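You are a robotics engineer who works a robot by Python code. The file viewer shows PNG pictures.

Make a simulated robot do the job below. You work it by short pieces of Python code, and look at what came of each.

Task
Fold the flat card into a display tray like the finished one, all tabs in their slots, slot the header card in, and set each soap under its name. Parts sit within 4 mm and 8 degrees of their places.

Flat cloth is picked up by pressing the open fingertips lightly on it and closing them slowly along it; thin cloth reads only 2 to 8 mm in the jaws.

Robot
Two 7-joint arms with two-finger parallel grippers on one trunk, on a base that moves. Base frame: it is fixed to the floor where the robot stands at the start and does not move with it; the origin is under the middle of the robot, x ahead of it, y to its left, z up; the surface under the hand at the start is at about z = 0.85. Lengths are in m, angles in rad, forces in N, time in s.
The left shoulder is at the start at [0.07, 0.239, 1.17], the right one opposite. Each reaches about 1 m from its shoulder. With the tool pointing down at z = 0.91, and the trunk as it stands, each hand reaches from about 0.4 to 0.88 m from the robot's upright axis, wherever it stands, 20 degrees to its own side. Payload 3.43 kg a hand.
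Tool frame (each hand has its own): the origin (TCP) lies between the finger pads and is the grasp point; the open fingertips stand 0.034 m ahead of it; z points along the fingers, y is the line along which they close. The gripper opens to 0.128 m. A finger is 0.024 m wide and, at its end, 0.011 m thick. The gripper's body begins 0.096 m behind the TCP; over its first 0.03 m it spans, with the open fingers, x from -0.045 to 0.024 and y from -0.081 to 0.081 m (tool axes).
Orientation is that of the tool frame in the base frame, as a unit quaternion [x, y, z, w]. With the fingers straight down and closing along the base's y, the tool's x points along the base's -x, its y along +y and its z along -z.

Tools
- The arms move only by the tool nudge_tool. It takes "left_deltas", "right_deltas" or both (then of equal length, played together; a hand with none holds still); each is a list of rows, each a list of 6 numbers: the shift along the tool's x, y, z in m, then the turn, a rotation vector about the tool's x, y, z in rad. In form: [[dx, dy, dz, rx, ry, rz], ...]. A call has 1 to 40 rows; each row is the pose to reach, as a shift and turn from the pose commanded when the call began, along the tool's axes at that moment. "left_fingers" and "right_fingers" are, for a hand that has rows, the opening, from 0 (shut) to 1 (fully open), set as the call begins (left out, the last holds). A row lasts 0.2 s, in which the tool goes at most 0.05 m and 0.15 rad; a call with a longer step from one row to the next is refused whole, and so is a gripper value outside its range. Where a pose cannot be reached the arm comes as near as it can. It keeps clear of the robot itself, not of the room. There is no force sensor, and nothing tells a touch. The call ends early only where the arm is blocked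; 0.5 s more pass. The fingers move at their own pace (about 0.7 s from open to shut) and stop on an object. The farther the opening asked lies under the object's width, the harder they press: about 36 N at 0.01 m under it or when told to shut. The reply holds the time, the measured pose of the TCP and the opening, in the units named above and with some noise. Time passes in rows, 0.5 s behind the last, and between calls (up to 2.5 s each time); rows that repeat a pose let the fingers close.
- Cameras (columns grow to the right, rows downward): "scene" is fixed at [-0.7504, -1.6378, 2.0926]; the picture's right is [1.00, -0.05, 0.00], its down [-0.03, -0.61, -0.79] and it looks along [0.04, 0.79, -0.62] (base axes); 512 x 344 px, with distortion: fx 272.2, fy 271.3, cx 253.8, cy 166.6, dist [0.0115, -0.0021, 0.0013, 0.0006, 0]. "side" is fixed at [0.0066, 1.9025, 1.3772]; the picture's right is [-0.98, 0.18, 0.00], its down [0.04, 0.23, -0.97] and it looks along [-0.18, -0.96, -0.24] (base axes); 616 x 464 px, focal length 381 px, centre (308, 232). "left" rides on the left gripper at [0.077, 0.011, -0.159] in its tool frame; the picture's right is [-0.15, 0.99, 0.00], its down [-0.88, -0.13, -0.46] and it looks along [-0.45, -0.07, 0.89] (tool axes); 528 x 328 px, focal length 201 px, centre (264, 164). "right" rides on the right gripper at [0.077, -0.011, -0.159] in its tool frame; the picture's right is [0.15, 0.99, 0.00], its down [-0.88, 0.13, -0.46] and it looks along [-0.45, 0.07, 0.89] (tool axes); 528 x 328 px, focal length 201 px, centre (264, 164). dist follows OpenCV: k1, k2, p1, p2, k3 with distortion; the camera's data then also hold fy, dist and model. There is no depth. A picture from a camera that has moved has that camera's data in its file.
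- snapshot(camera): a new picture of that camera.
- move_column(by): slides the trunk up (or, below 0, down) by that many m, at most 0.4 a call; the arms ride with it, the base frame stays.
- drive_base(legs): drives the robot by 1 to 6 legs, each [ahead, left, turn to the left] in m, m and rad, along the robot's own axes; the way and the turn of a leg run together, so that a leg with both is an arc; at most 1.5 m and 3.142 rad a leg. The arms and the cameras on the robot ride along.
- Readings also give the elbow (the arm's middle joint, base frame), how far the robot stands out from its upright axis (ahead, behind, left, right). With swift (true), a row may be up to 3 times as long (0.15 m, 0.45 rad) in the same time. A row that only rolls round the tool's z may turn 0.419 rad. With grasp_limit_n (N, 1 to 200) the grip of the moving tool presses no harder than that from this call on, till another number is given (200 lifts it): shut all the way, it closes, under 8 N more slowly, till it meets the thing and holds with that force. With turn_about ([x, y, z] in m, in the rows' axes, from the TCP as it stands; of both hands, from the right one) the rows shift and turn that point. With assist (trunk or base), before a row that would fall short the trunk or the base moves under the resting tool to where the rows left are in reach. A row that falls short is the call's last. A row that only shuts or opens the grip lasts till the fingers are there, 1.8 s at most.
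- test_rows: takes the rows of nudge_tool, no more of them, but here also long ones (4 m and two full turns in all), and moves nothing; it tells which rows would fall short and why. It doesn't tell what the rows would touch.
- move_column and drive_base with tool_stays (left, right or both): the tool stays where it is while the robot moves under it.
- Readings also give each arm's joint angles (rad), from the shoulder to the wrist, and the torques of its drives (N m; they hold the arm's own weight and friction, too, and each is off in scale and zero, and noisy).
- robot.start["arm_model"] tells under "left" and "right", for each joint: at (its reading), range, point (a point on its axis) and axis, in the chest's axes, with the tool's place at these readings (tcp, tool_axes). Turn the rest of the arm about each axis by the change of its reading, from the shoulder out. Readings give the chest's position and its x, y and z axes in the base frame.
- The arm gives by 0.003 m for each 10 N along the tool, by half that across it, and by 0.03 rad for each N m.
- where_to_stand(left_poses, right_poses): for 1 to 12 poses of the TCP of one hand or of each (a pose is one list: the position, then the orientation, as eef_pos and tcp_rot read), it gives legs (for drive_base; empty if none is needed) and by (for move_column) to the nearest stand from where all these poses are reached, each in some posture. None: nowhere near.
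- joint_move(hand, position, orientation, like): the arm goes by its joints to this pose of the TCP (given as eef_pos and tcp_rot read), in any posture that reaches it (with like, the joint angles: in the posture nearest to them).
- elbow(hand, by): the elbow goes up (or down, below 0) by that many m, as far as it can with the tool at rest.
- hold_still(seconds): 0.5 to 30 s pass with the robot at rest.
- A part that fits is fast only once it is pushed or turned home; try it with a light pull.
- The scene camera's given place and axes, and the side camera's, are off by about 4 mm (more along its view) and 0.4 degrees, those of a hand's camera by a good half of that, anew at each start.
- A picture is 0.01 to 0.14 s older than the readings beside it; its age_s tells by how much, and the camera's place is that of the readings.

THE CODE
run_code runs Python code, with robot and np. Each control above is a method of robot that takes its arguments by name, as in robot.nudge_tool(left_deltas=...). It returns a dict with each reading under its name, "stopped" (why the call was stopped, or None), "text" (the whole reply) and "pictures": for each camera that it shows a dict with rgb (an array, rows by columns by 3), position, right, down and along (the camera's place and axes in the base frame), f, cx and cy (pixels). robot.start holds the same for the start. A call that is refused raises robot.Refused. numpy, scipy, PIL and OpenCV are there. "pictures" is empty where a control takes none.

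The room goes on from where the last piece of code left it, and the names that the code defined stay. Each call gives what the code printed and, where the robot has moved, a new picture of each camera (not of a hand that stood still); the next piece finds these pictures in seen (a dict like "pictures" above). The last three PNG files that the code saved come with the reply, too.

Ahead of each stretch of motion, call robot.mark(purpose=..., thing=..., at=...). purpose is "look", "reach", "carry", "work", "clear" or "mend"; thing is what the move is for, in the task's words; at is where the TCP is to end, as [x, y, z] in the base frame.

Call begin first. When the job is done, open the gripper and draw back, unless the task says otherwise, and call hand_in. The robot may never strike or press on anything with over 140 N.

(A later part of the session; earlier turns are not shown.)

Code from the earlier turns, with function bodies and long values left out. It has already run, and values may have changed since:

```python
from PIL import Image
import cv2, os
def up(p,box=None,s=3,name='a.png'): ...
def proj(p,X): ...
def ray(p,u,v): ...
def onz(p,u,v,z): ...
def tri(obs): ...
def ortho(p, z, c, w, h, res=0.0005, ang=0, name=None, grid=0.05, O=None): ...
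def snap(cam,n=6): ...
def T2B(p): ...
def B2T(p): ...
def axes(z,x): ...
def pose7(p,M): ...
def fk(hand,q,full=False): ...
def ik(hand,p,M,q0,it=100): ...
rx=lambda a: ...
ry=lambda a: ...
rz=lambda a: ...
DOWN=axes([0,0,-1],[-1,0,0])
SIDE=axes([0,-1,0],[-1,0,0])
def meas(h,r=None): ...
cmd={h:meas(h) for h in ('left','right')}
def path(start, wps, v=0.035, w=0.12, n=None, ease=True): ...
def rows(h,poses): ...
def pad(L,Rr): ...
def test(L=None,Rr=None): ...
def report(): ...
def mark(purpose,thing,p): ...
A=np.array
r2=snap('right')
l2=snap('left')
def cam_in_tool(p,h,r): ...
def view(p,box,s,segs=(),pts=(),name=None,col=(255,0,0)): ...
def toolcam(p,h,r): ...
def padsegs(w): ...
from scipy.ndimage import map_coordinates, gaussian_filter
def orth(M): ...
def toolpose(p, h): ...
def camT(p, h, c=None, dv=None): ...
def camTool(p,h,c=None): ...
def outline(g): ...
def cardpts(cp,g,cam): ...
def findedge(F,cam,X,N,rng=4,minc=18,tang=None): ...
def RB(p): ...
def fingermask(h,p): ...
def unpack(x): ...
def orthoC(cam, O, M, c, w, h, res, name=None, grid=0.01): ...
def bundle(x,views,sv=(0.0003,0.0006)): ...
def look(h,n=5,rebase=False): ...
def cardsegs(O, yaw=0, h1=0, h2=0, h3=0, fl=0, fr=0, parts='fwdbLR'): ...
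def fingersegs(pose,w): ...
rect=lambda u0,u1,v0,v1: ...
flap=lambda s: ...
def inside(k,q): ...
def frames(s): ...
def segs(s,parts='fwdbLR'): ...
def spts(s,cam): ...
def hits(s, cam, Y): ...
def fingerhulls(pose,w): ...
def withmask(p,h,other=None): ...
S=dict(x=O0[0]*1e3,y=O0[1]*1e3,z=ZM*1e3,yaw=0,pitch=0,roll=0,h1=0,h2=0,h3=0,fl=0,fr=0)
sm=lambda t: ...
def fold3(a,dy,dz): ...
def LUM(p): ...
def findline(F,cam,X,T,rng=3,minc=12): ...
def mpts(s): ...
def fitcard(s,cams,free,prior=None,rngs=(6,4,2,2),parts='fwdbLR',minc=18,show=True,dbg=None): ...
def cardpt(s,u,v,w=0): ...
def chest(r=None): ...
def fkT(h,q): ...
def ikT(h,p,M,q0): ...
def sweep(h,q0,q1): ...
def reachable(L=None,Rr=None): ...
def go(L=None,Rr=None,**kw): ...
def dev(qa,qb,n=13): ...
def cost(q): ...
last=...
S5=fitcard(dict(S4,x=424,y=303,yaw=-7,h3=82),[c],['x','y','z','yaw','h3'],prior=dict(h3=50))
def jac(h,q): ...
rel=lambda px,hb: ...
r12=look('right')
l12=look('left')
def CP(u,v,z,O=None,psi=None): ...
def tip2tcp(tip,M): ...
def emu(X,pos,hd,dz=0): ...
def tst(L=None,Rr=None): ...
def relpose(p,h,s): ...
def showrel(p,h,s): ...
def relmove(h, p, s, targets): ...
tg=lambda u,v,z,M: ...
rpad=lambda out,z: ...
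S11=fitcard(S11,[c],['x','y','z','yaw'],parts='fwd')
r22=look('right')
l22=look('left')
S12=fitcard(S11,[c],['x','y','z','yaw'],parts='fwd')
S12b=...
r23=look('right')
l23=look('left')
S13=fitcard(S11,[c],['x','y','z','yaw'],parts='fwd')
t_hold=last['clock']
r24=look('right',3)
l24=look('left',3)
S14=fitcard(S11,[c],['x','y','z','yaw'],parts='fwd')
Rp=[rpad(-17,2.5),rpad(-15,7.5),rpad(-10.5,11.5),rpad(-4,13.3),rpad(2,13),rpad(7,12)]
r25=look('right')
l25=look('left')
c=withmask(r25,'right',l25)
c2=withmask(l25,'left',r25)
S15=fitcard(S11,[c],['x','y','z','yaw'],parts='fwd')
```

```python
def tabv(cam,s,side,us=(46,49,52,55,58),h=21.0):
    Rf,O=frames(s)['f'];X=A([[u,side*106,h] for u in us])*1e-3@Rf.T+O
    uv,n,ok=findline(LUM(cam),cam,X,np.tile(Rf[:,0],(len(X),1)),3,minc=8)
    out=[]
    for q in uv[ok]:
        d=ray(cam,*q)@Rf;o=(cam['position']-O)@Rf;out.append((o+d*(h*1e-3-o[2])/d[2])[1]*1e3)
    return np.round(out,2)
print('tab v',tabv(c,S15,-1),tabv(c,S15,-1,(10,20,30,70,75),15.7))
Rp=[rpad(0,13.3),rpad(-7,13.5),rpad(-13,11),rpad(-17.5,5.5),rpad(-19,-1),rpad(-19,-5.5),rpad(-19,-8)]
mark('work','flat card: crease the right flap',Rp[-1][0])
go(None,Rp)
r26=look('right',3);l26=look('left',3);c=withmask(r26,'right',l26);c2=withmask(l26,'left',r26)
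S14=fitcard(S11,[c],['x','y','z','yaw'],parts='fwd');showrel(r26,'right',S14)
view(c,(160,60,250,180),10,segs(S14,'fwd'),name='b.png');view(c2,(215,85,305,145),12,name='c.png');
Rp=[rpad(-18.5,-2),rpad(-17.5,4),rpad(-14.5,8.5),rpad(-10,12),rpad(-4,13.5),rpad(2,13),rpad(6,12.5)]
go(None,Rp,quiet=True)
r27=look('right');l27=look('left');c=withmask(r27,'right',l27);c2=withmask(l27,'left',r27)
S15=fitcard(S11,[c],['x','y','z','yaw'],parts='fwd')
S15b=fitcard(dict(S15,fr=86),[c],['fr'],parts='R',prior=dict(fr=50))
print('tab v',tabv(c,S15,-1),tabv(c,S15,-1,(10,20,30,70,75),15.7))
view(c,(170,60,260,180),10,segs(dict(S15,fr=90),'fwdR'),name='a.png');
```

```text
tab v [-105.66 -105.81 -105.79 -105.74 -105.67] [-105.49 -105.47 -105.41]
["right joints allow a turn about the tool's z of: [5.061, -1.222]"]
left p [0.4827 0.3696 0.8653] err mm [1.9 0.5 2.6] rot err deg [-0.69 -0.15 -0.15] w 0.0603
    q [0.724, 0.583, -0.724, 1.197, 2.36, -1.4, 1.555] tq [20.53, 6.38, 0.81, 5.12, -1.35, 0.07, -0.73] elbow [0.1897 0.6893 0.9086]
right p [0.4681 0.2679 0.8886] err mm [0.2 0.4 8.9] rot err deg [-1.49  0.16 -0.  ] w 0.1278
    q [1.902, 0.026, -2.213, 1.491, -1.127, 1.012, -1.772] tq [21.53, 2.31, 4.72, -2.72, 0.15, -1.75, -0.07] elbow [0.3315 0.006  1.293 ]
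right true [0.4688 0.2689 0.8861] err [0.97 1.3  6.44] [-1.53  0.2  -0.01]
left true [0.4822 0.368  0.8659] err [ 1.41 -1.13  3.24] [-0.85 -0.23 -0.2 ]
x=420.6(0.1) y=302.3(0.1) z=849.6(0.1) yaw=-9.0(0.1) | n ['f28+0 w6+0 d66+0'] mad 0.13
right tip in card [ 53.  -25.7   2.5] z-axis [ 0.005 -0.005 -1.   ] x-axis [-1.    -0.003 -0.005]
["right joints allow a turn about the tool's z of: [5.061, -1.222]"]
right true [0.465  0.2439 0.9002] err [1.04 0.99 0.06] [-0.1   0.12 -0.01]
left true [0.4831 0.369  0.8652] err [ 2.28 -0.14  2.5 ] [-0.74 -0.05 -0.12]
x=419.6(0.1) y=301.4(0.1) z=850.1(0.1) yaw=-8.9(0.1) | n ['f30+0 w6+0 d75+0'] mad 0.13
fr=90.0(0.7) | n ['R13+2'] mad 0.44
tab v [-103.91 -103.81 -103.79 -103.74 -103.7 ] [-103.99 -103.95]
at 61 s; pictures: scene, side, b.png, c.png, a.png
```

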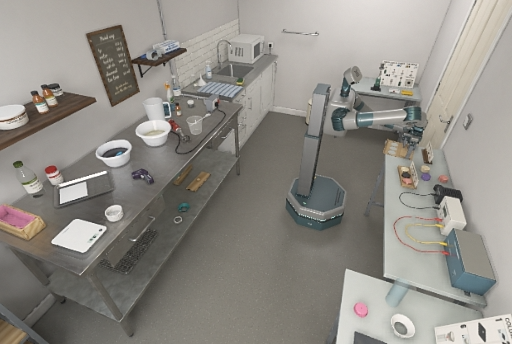

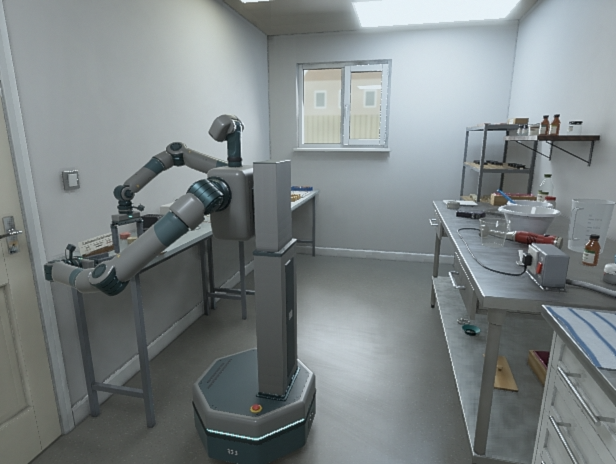

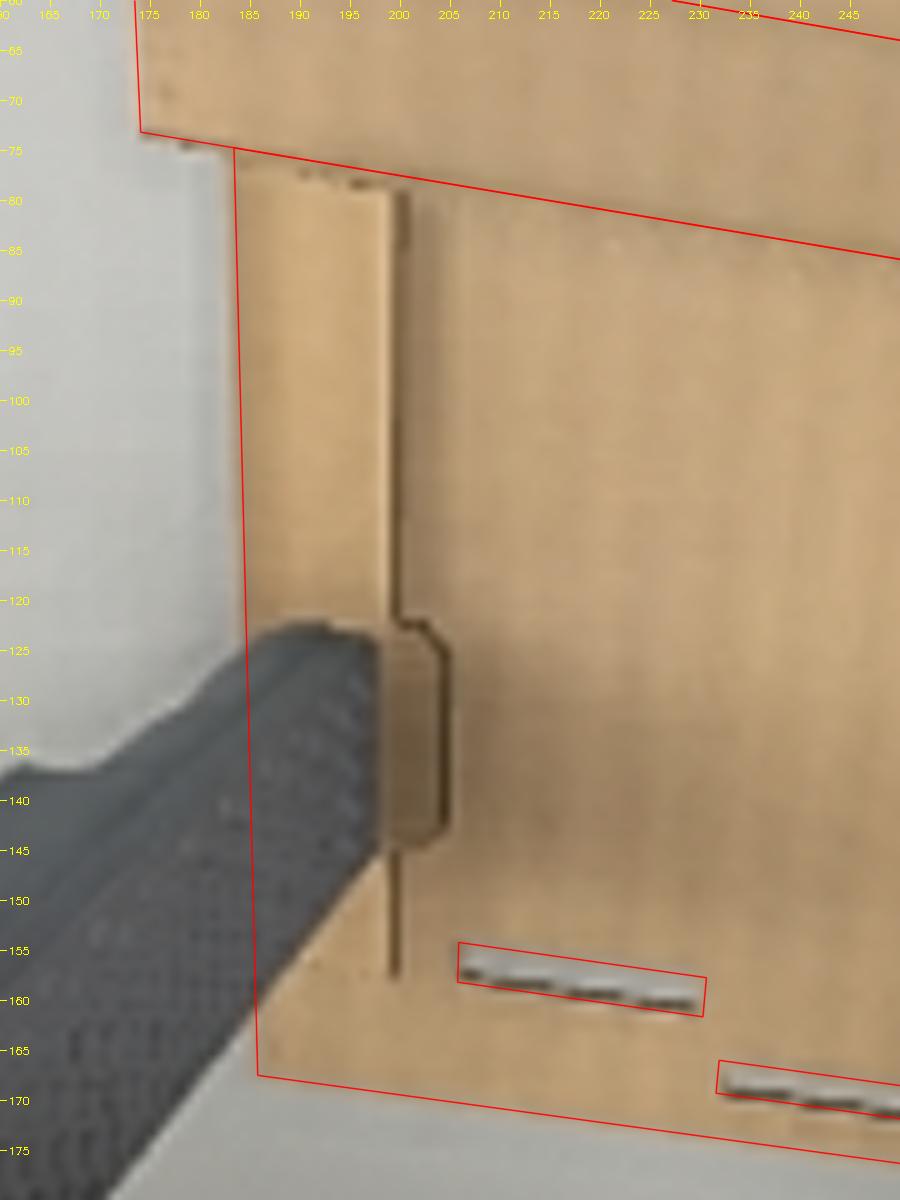

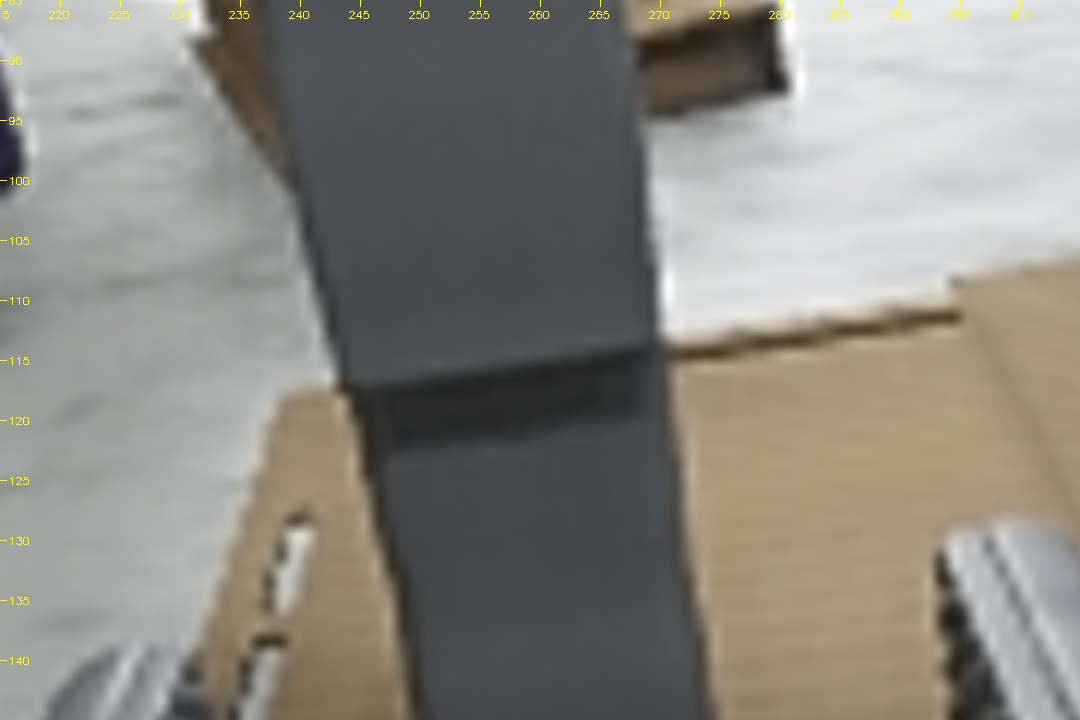

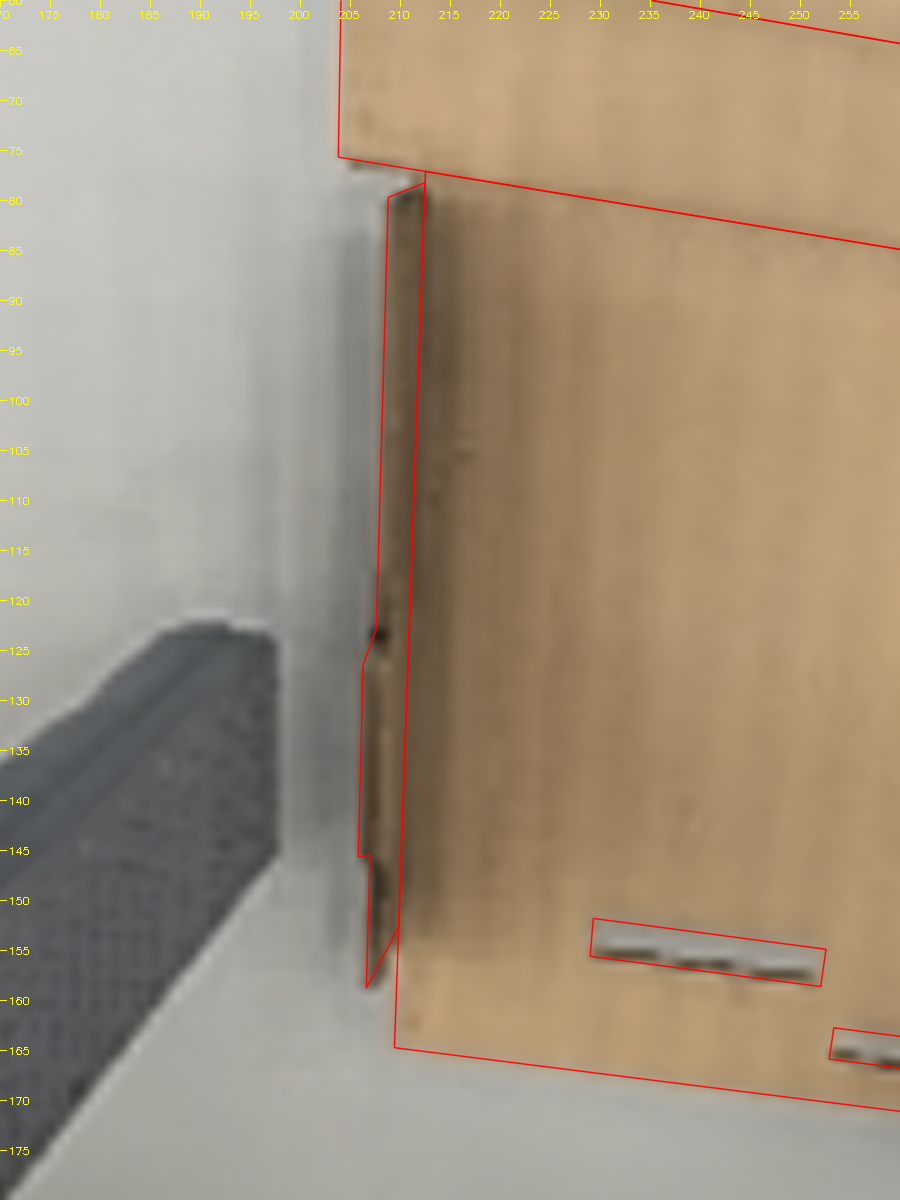

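```python
S15=dict(S15,fr=92)
c2=withmask(l27,'left',r27);SL=fitcard(S15,[c2],['x','y','z','yaw'],parts='fwdb');showrel(l27,'left',SL);showrel(r27,'right',S15)
pL,ML=cmd['left'];Rf=frames(S15)['f'][0];dv_=lambda u,v,z:Rf@A([u,v,z])*1e-3
MLs=Rf@rx(2)@ry(90)@SIDE
Lp=[(pL+dv_(0,4,0),ML),(pL+dv_(0,9,0),ML),(pL+dv_(0,13,0.5),ML),(pL+dv_(0,13.5,6),ML),(pL+dv_(0,16,14),ML)]
Lp+=path(Lp[-1],[(pL+dv_(0,85,17),ML),(pL+dv_(0,100,12),MLs)],v=0.03)
Rw=relmove('right',r27,S15,[tg(53,-51,32,DOWN),tg(55,-30,34,DOWN),tg(55,0,26,DOWN),tg(55,2,10,DOWN)])
Rp=path(cmd['right'],Rw,n=len(Lp))
mark('reach','flat card: left flap',Lp[-1][0])
go(Lp,Rp)
r28=look('right');l28=look('left');c=withmask(r28,'right',l28);c2=withmask(l28,'left',r28)
for dy in (0,12): S16=fitcard(dict(S15,y=S15['y']+dy,x=S15['x']+dy*0.15),[c],['x','y','z','yaw'],parts='fwdL')
view(c,(100,0,480,220),3.6,segs(S16),name='a.png');
```

```text
x=418.3(0.2) y=301.8(0.2) z=851.9(0.1) yaw=-9.3(0.1) | n ['f18+0 w4+0 d99+2 b45+0'] mad 0.24
left tip in card [53.1 42.8 11.3] z-axis [-0.    -0.998 -0.057] x-axis [-0.001 -0.057  0.998]
right tip in card [ 53.9 -49.1  16.1] z-axis [ 0.002  0.019 -1.   ] x-axis [-1.    -0.002 -0.002]
["left joints allow a turn about the tool's z of: [4.712, -1.745]", "right joints allow a turn about the tool's z of: [5.061, -1.222]"]
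left p [0.4956 0.4666 0.8733] err mm [-0.7 -1.3 -1.4] rot err deg [ 0.19  0.07 -0.08] w 0.0603
    q [0.773, 0.658, -0.7, 1.019, 2.433, -1.595, 1.485] tq [27.62, 8.43, 5.86, 8.38, 0.76, 0.1, -0.48] elbow [0.1921 0.715  0.9341]
right p [0.4726 0.2951 0.894 ] err mm [-0.7  1.3 -0.1] rot err deg [ 0.04 -0.09  0.2 ] w 0.1278
    q [1.904, -0.019, -2.192, 1.433, -1.094, 1.037, -1.782] tq [29.56, 4.51, 7.25, -4.14, -0.01, -0.36, -0.08] elbow [0.333  0.0236 1.2875]
right true [0.4724 0.2943 0.8956] err [-0.81  0.45  1.58] [-0.13  0.02  0.02]
left true [0.4961 0.4668 0.8736] err [-0.3  -1.07 -1.06] [0.29 0.06 0.2 ]
x=419.3(0.1) y=301.5(0.1) z=851.2(0.1) yaw=-9.0(0.1) | n ['f32+0 w7+0 d60+0 L12+0'] mad 0.09
x=419.6(0.3) y=314.2(0.5) z=854.0(0.5) yaw=-8.9(0.1) | n ['f31+0 w0+0 d4+0 L0+0'] mad 0.07
at 64 s; pictures: scene, right, left, side, a.png
```

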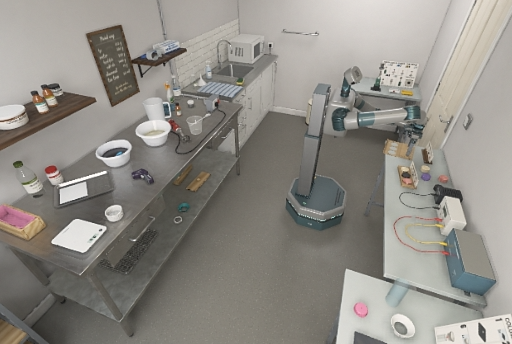

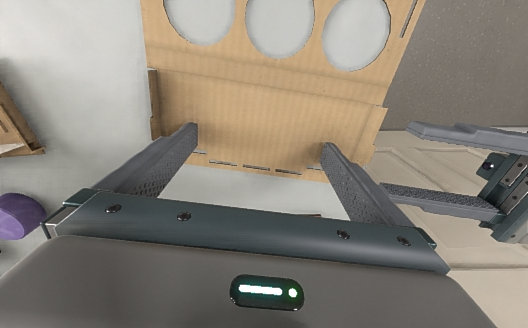

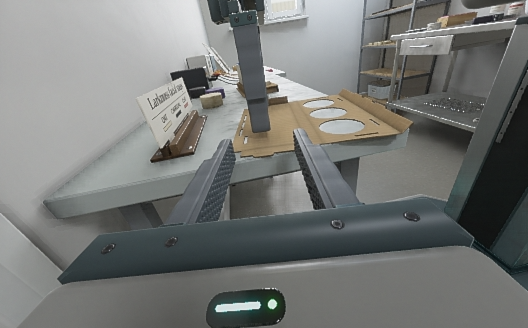

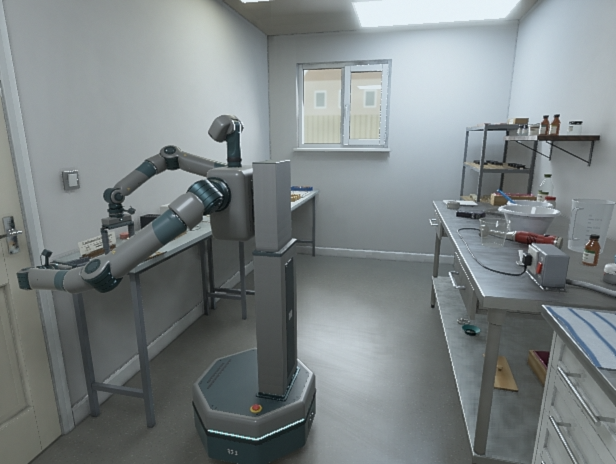

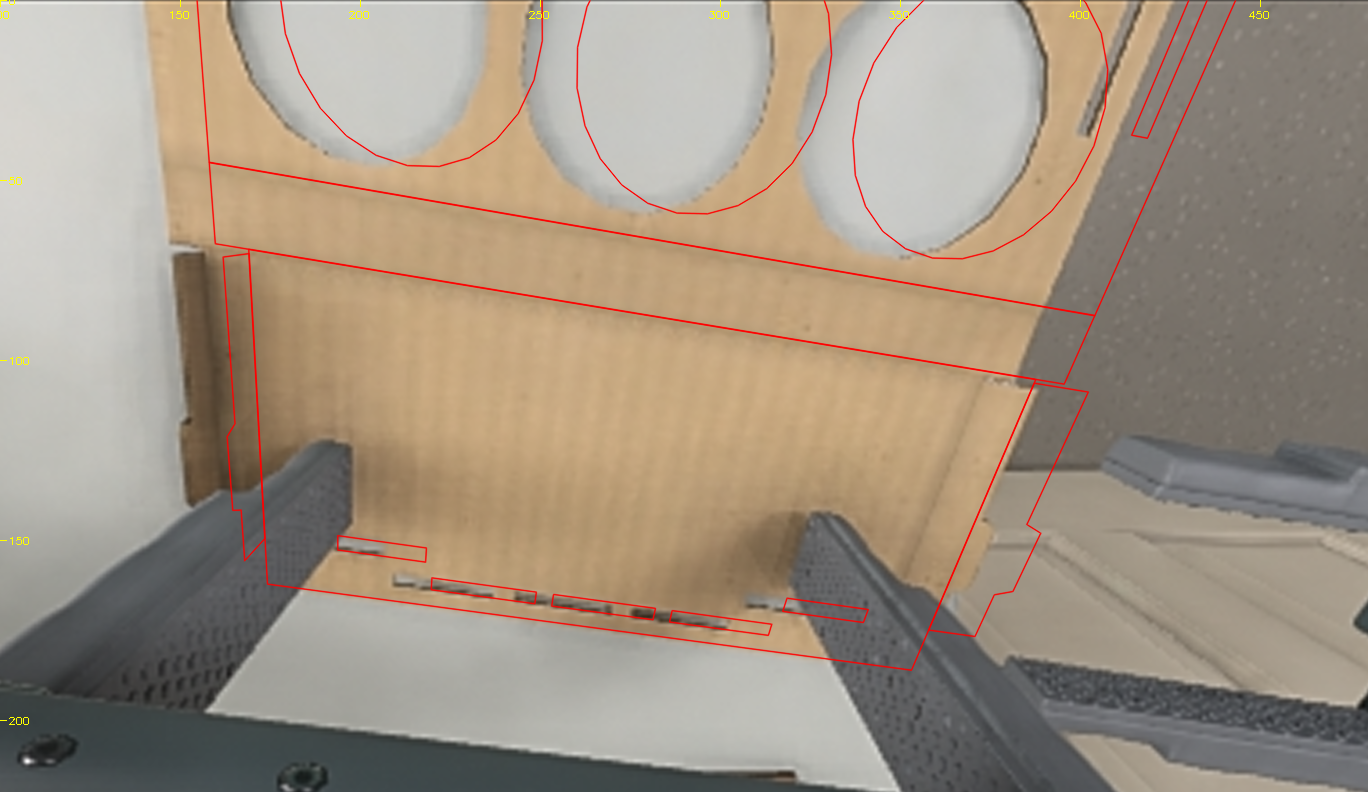

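```python
S16=fitcard(S15,[c],['x','y','z','yaw'],parts='fwdL');SL=fitcard(S15,[c2],['x','y','z','yaw'],parts='fwdbL')
showrel(l28,'left',SL);showrel(r28,'right',S16)
print('right tab v',tabv(c,S16,-1,(44,46,48)),tabv(c,S16,-1,(10,20,30),15.7))
Rf,O=frames(SL)['f']
orthoC(c2,O-A([0,0,0.00075]),Rf,(0.03,0.11),0.08,0.26,0.00022,'a.png',grid=0.01)
cc=withmask(r12,'right',l12);Rf2,O2=frames(dict(S5))['f']
print('table corner from r12',onz(cc,60+1123/3.8,10+241/3.8,0.8512),onz(cc,60+1104/3.8,10+325/3.8,0.8512))
view(c2,(200,110,380,190),7,segs(SL),name='b.png');
```

```text
x=419.3(0.1) y=301.5(0.1) z=851.2(0.1) yaw=-9.0(0.1) | n ['f32+0 w7+0 d60+0 L12+0'] mad 0.09
x=419.2(0.1) y=302.2(0.3) z=851.9(0.1) yaw=-9.3(0.1) | n ['f34+0 w3+0 d98+5 b39+0 L13+0'] mad 0.14
left tip in card [ 49.4 141.   20.3] z-axis [ 0.01  -0.999 -0.04 ] x-axis [ 0.002 -0.04   0.999]
right tip in card [53.7  1.2 10.4] z-axis [ 0.002 -0.    -1.   ] x-axis [-1.    -0.001 -0.002]
right tab v [-104.04] [-104.16]
table corner from r12 [0.3099 0.4121 0.8512] [0.3287 0.4138 0.8512]
at 64 s; pictures: a.png, b.png
```

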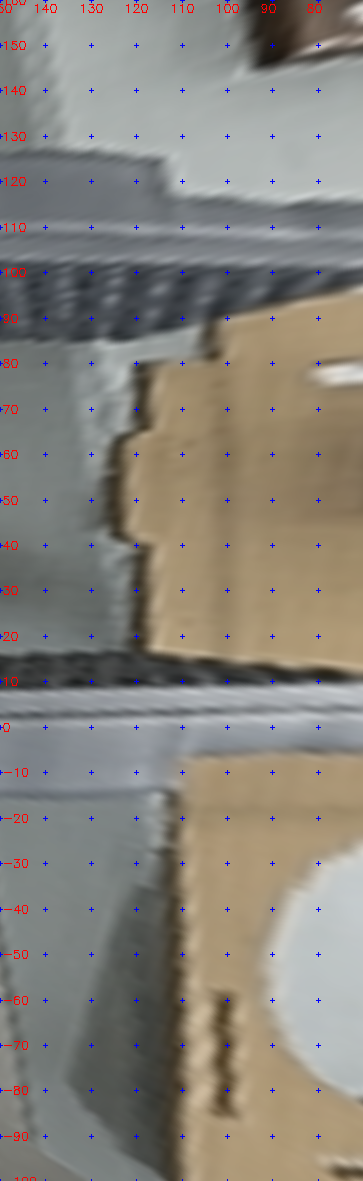

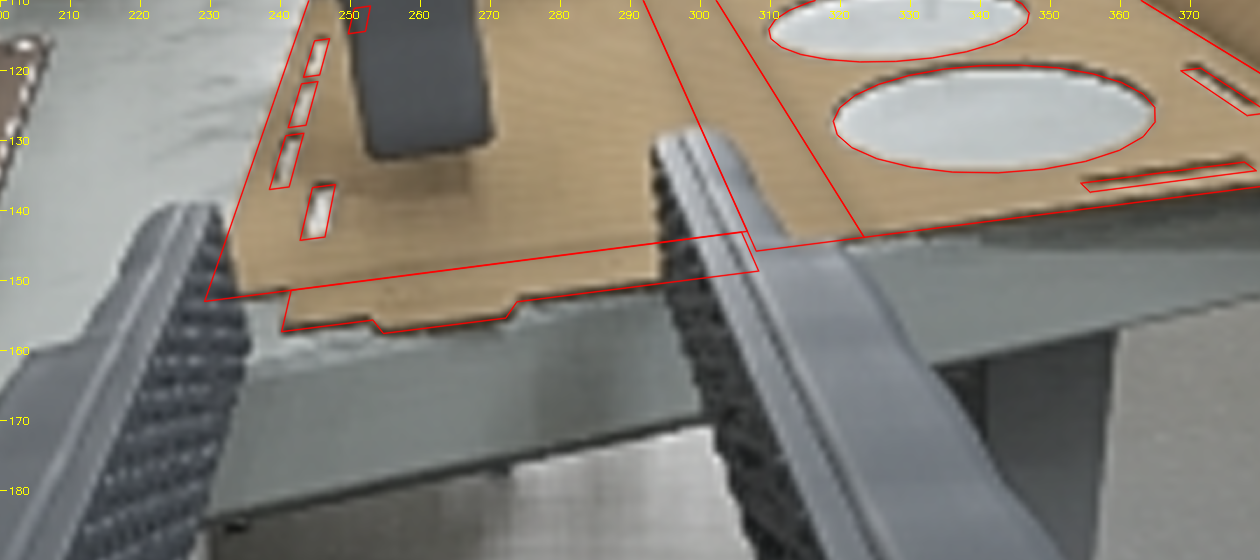

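```python
Rp=relmove('right',r28,S16,[tg(54,-4,5,DOWN),tg(54,-6,0,DOWN),tg(54,-6,-4,DOWN),tg(54,-6,-7,DOWN)])
MF=rz(6)@rx(2)@ry(90)@SIDE
l28_,SL28,cmd28=l28,dict(SL),cmd['left']
def lblk(out,zb,u=7):
    keep=cmd['left'];cmd['left']=cmd28;r=relmove('left',l28_,SL28,[tg(u,104.8+out,zb+12,MF)])[0];cmd['left']=keep;return r
Lp=path(cmd['left'],[lblk(33,-10,20),lblk(27,-29)],v=0.025)+[lblk(17,-30),lblk(10,-30),lblk(8,-28),lblk(8,-20),lblk(8,-10),lblk(8.5,-2),lblk(8,4)]
mark('work','flat card: fold the left flap',Lp[-1][0])
go(Lp,Rp,lf=0)
r29=look('right');l29=look('left');c=withmask(r29,'right',l29);c2=withmask(l29,'left',r29)
S17=fitcard(S16,[c],['x','y','z','yaw'],parts='fwd');SL=fitcard(S17,[c2],['x','y','z','yaw'],parts='fwdb');showrel(l29,'left',SL)
view(c,(330,70,450,190),9,segs(S17,'fwd'),name='a.png');view(c2,(180,110,330,190),8,name='b.png');
```

```text
["left joints allow a turn about the tool's z of: [4.712, -1.745]", "right joints allow a turn about the tool's z of: [5.061, -1.222]"]
left p [0.4449 0.4461 0.8676] err mm [-1.9 -1.2 -2.6] rot err deg [ 0.47  0.05 -0.26] w 0.0
    q [0.585, 0.764, -0.658, 1.351, 2.463, -1.339, 1.525] tq [24.71, 9.15, 7.06, 8.86, 0.99, 0.26, -0.58] elbow [0.1307 0.7538 0.9141]
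right p [0.4714 0.2869 0.8861] err mm [-1.1  0.2  9.5] rot err deg [-0.23 -0.11  0.06] w 0.1277
    q [1.888, -0.01, -2.201, 1.44, -1.112, 1.025, -1.78] tq [20.78, 3.15, 2.61, -3.21, -0.52, -0.48, -0.1] elbow [0.3333 0.0208 1.2852]
right true [0.4718 0.2881 0.8858] err [-0.68  1.43  9.18] [-0.16 -0.14  0.12]
left true [0.4463 0.4459 0.8664] err [-0.46 -1.42 -3.84] [ 0.16  0.05 -0.19]
x=420.1(0.1) y=301.7(0.1) z=850.6(0.1) yaw=-9.0(0.1) | n ['f32+0 w6+0 d60+0'] mad 0.12
x=419.3(0.1) y=301.7(0.3) z=850.9(0.1) yaw=-9.2(0.1) | n ['f23+0 w3+0 d103+2 b45+0'] mad 0.18
left tip in card [  6.7 112.8  14.3] z-axis [ 0.096 -0.995 -0.033] x-axis [ 0.003 -0.033  0.999]
at 67 s; pictures: scene, right, left, side, a.png, b.png
```

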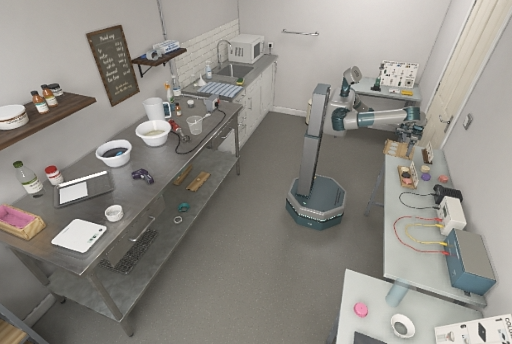

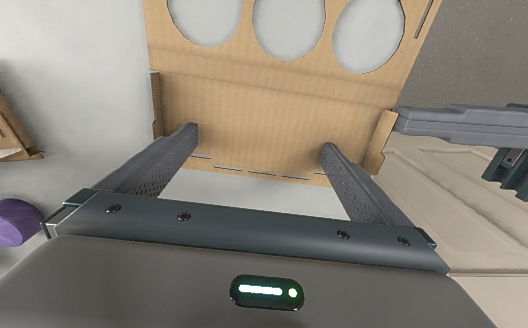

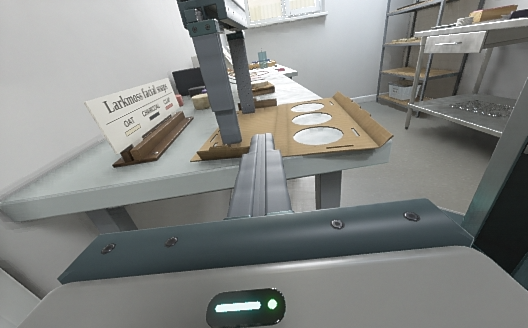

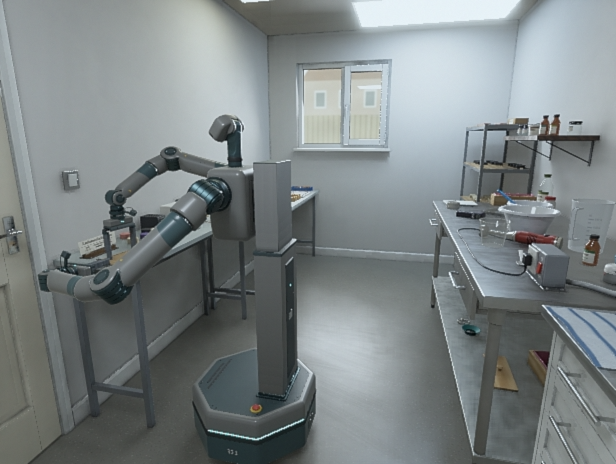

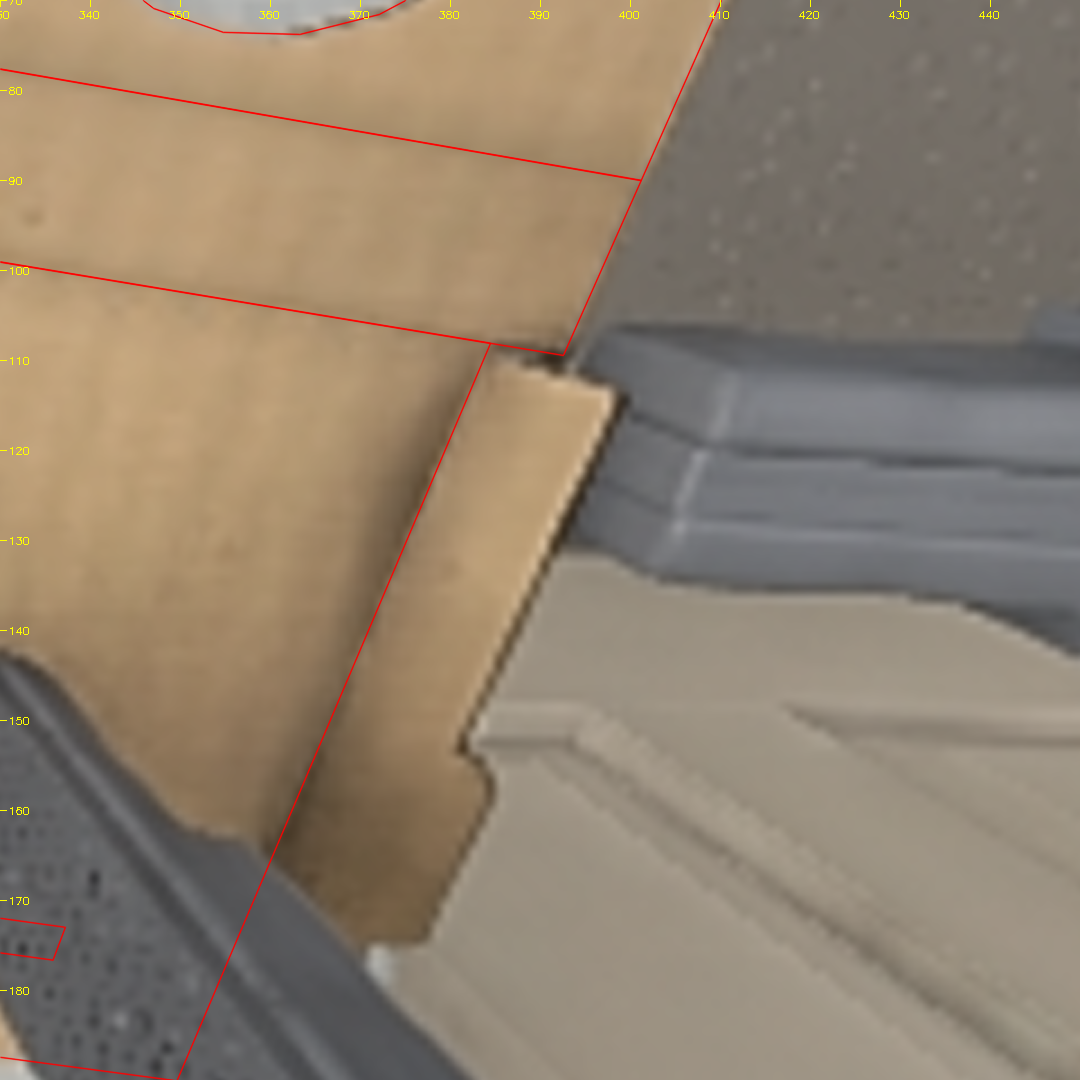

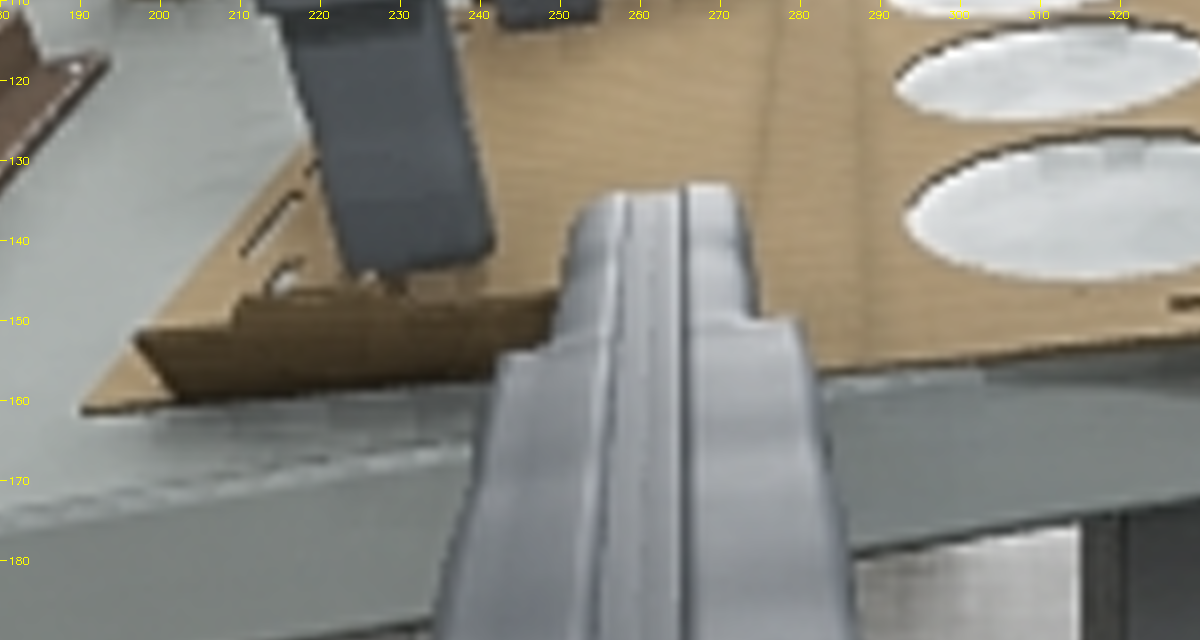

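```python
Lp=[lblk(6,10,9),lblk(0,13.7,11),lblk(-6,13,11),lblk(-10.7,9,11),lblk(-13.3,3,11),lblk(-13.7,-3,11),lblk(-13.7,-6,11)]
mark('work','flat card: crease the left flap',Lp[-1][0])
go(Lp)
r30=look('right',3);l30=look('left',3);c=withmask(r30,'right',l30);c2=withmask(l30,'left',r30)
SL=fitcard(S17,[c2],['x','y','z','yaw'],parts='fwdb');showrel(l30,'left',SL)
view(c,(330,70,450,190),9,segs(dict(S17,fl=180),'fwd'),name='b.png');view(c2,(160,120,310,200),8,name='c.png');
Lp=[lblk(-13.5,0,11),lblk(-12,6,11),lblk(-8,11.5,11),lblk(-2,13.7,11),lblk(4,13.5,11),lblk(10,13,9)]
go(Lp,quiet=True)
r31=look('right');l31=look('left');c=withmask(r31,'right',l31);c2=withmask(l31,'left',r31)
S18=fitcard(S17,[c],['x','y','z','yaw'],parts='fwd')
fitcard(dict(S18,fl=88),[c],['fl'],parts='L',prior=dict(fl=50))
print('tab v',tabv(c,S18,1),tabv(c,S18,1,(10,15,20,25,30,35),15.7))
view(c,(330,70,450,190),9,segs(dict(S18,fl=90),'fwdL'),name='a.png');
```

```text
["left joints allow a turn about the tool's z of: [4.712, -1.745]"]
left p [0.4462 0.4249 0.866 ] err mm [-0.9 -0.4  5.8] rot err deg [-1.09 -0.35 -0.16] w 0.0
    q [0.581, 0.726, -0.656, 1.349, 2.456, -1.318, 1.52] tq [13.18, 9.13, -2.62, 2.98, -2.38, 0.15, -0.67] elbow [0.1337 0.739  0.9049]
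right p [0.4712 0.2869 0.8861] err mm [-1.2  0.2  9.5] rot err deg [-0.2  -0.34  0.17] w 0.1277
    q [1.887, -0.012, -2.203, 1.436, -1.112, 1.025, -1.78] tq [20.84, 2.08, 3.05, -2.7, -0.05, -0.59, -0.15] elbow [0.3356 0.0204 1.2844]
right true [0.472  0.2889 0.886 ] err [-0.45  2.2   9.41] [-0.19 -0.23  0.11]
left true [0.448  0.4253 0.8659] err [0.87 0.09 5.69] [-1.12 -0.23 -0.06]
x=419.2(0.2) y=302.5(0.3) z=852.4(0.1) yaw=-9.2(0.1) | n ['f22+0 w4+0 d103+3 b45+0'] mad 0.25
left tip in card [12.3 92.  13.1] z-axis [ 0.097 -0.995 -0.011] x-axis [-0.005 -0.011  1.   ]
["left joints allow a turn about the tool's z of: [4.887, -1.745]"]
right true [0.4715 0.2885 0.8865] err [-1.02  1.83  9.85] [-0.19 -0.11  0.16]
left true [0.4503 0.4497 0.8769] err [ 1.22  0.78 -2.34] [ 0.27 -0.27 -0.07]
x=419.7(0.1) y=302.1(0.1) z=851.4(0.1) yaw=-8.9(0.1) | n ['f32+0 w7+0 d60+0'] mad 0.14
fl=89.2(0.5) | n ['L11+0'] mad 0.2
tab v [104.73 104.88] [104.79 104.89 105.75 104.79 104.87 104.83]
at 71 s; pictures: scene, left, side, b.png, c.png, a.png
```

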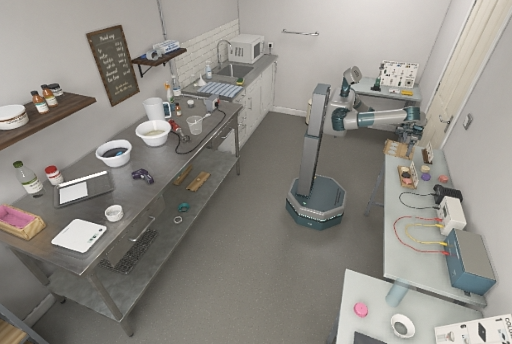

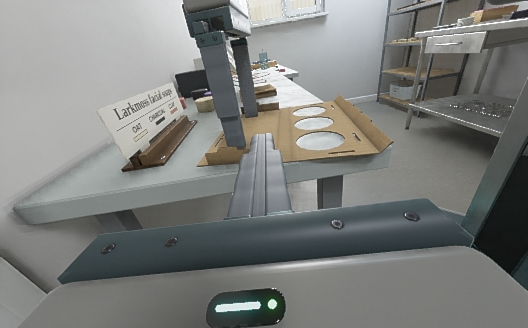

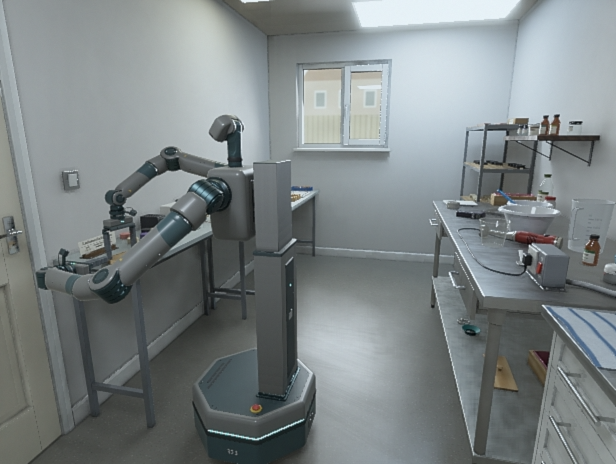

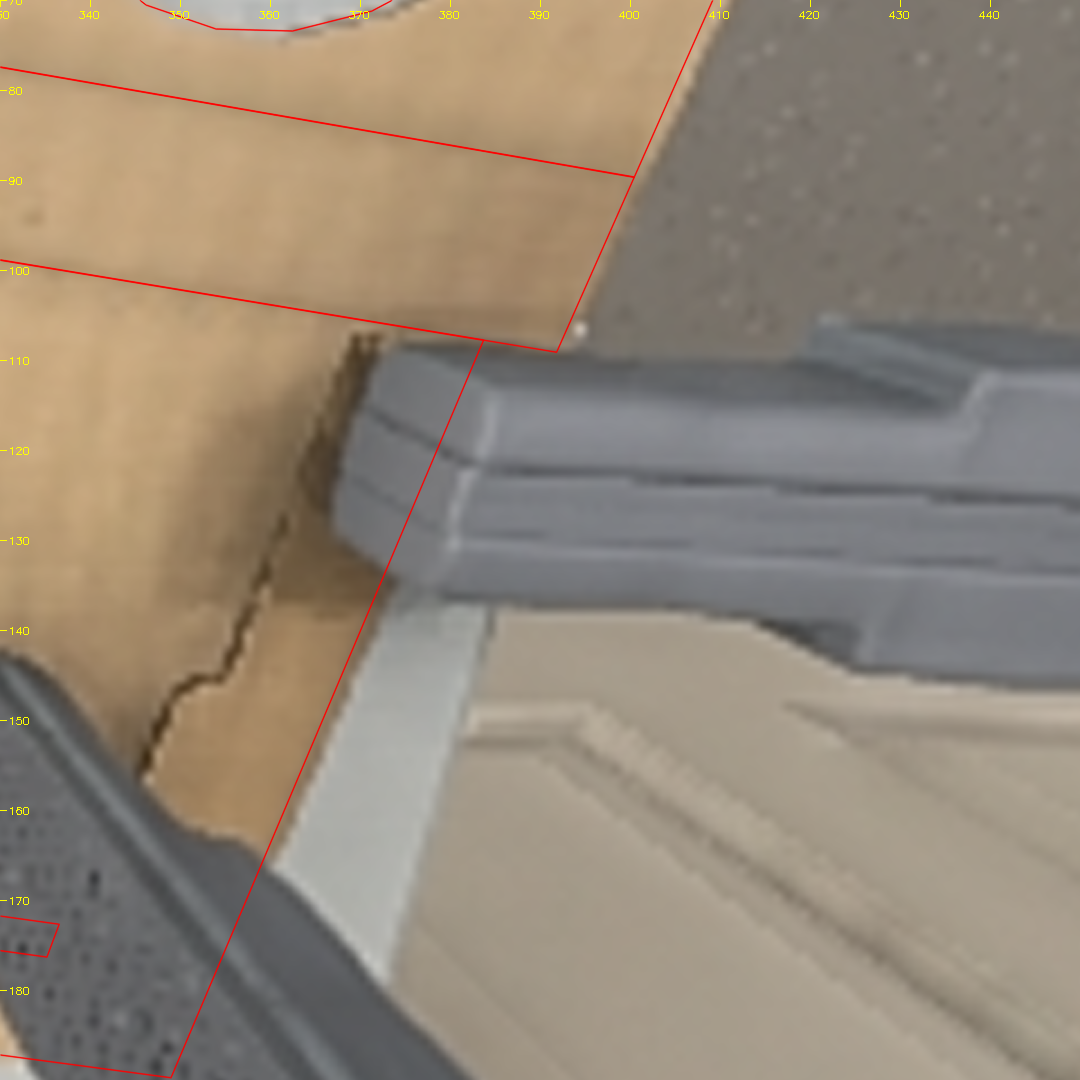

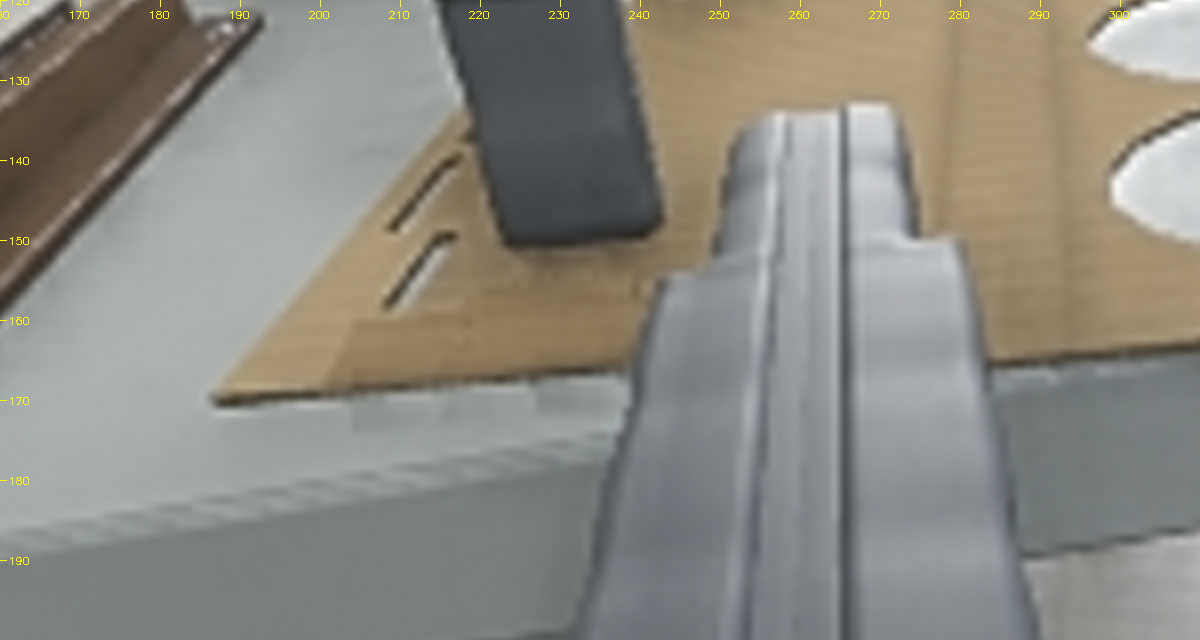

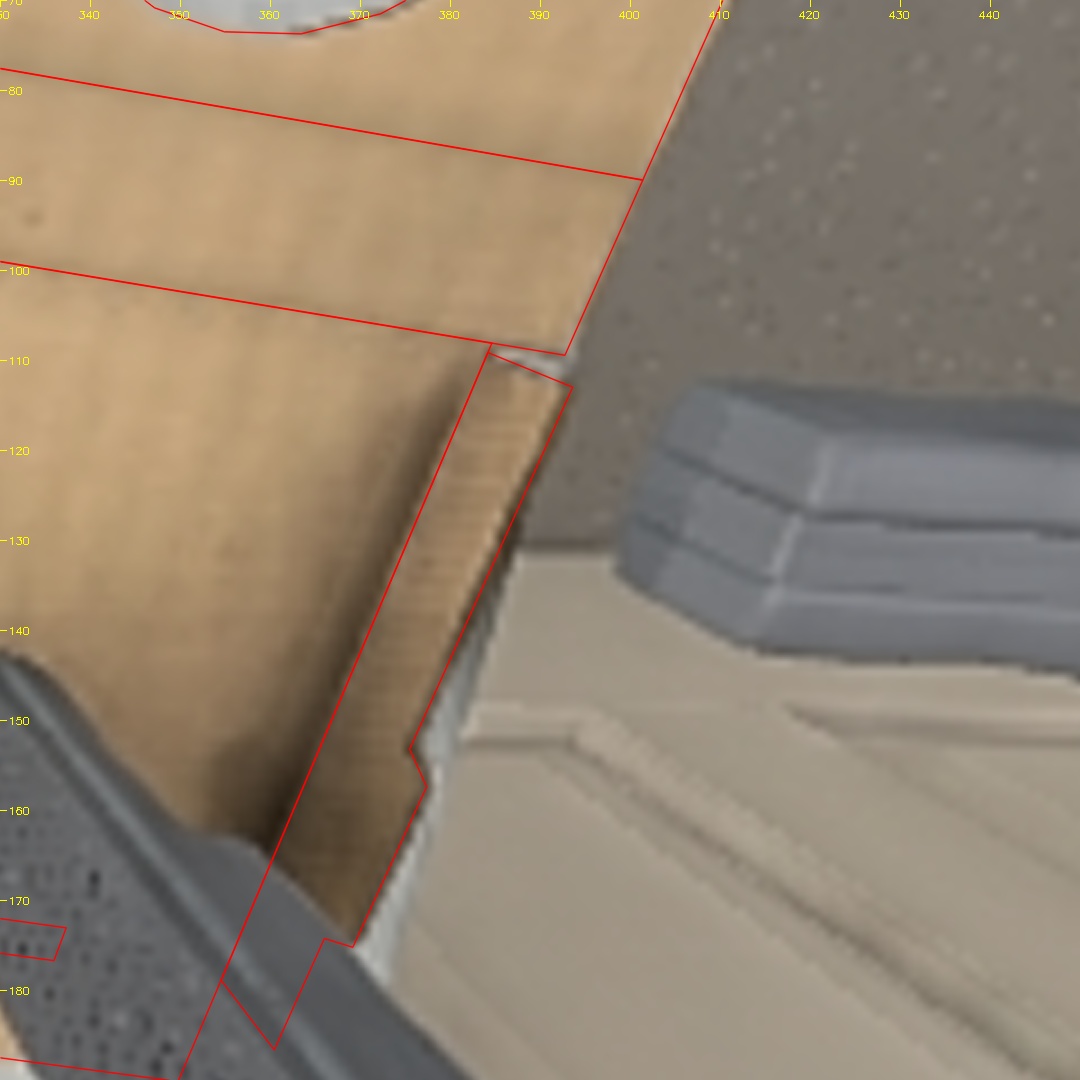

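```python
def profile(cam,s,us,vs,z,F=None):
    Rf,O=frames(s)['f'];F=LUM(cam) if F is None else F
    U,V=np.meshgrid(us,vs);X=np.stack([U,V,np.full_like(U,z)],-1)*1e-3@Rf.T+O
    uv=proj(cam,X);return map_coordinates(F,[uv[...,1]-.5,uv[...,0]-.5],order=1).mean(1)
def plot(curves,xs,name,H=260,W=1300):
    im=np.full((H*len(curves),W,3),255,np.uint8)
    for i,(lab,ys) in enumerate(curves):
        for g in np.arange(np.ceil(xs[0]),xs[-1]):
            px=int((g-xs[0])/(xs[-1]-xs[0])*W);cv2.line(im,(px,i*H),(px,i*H+H),(220,220,220),1);cv2.putText(im,'%d'%g,(px-10,i*H+H-4),0,0.35,(0,0,0),1)
        for y,col in zip(ys,((0,0,0),(220,0,0),(0,0,220),(0,150,0))):
            y=(y-y.min())/(np.ptp(y)+1e-9);cv2.polylines(im,[np.c_[(xs-xs[0])/(xs[-1]-xs[0])*W,i*H+H-20-y*(H-40)].astype(np.int32)],False,col,1,cv2.LINE_AA)
        cv2.putText(im,lab,(5,i*H+15),0,0.5,(0,0,0),1)
    Image.fromarray(im).save(name)
vs=np.arange(-118,-94,0.1);cur=[]
cam=camT(r2,'right');s_=fitcard(S,[cam],['x','y','z','yaw'],show=False)
print((cam['position']-frames(s_)['f'][1])*1e3)
cur.append(('r2 slot lum / R-B',[profile(cam,s_,np.arange(-82,-59,.25),vs,0.75),profile(cam,s_,np.arange(-82,-59,.25),vs,0.75,RB(cam))]))
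cur.append(('r2 floor rear edge lum / R-B ; flap crease lum',[profile(cam,s_,np.arange(83,93,.25),vs,0.75),profile(cam,s_,np.arange(83,93,.25),vs,0.75,RB(cam)),profile(cam,s_,np.arange(5,38,.25),np.clip(vs,-114,0),0.75)]))
cam=camT(r27,'right');s_=fitcard(S15,[cam],['x','y','z','yaw'],parts='fwd',show=False);print((cam['position']-frames(s_)['f'][1])@frames(s_)['f'][0]*1e3)
cur.append(('r27 deck edge lum / R-B',[profile(cam,s_,np.arange(-50,-5,.25),vs,0.75),profile(cam,s_,np.arange(-50,-5,.25),vs,0.75,RB(cam))]))
cur.append(('r27 tab top lum (z=21.75), flap top (z=16.45), floor rear edge',[profile(cam,s_,np.arange(45,61,.25),vs,21.75),profile(cam,s_,np.arange(5,38,.25),vs,16.45),profile(cam,s_,np.arange(90,94,.25),vs,0.75)]))
plot(cur,vs,'a.png')
vs=np.arange(94,118,0.1);cur=[]
cam=camT(l2,'left');s_=fitcard(S,[cam],['x','y','z','yaw'],show=False);print((cam['position']-frames(s_)['f'][1])*1e3)
cur.append(('l2 slot lum / R-B',[profile(cam,s_,np.arange(-82,-59,.25),vs,0.75),profile(cam,s_,np.arange(-82,-59,.25),vs,0.75,RB(cam))]))
cam=camT(r31,'right');s_=S18;print((cam['position']-frames(s_)['f'][1])@frames(s_)['f'][0]*1e3)
cur.append(('r31 left slot lum / R-B',[profile(cam,s_,np.arange(-78,-60,.25),vs,0.75),profile(cam,s_,np.arange(-78,-60,.25),vs,0.75,RB(cam))]))
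cur.append(('r31 tab top lum (21.75), flap top (16.45)',[profile(cam,s_,np.arange(45,61,.25),vs,21.75),profile(cam,s_,np.arange(5,25,.25),vs,16.45)]))
plot(cur,vs,'b.png')
```

```text
[-152.8503 -125.862   285.5856]
[-21.8107 -62.6489 209.379 ]
[-97.6308 249.3706 246.1127]
[-22.3905 -15.0288 194.5021]
at 71 s; pictures: a.png, b.png
```

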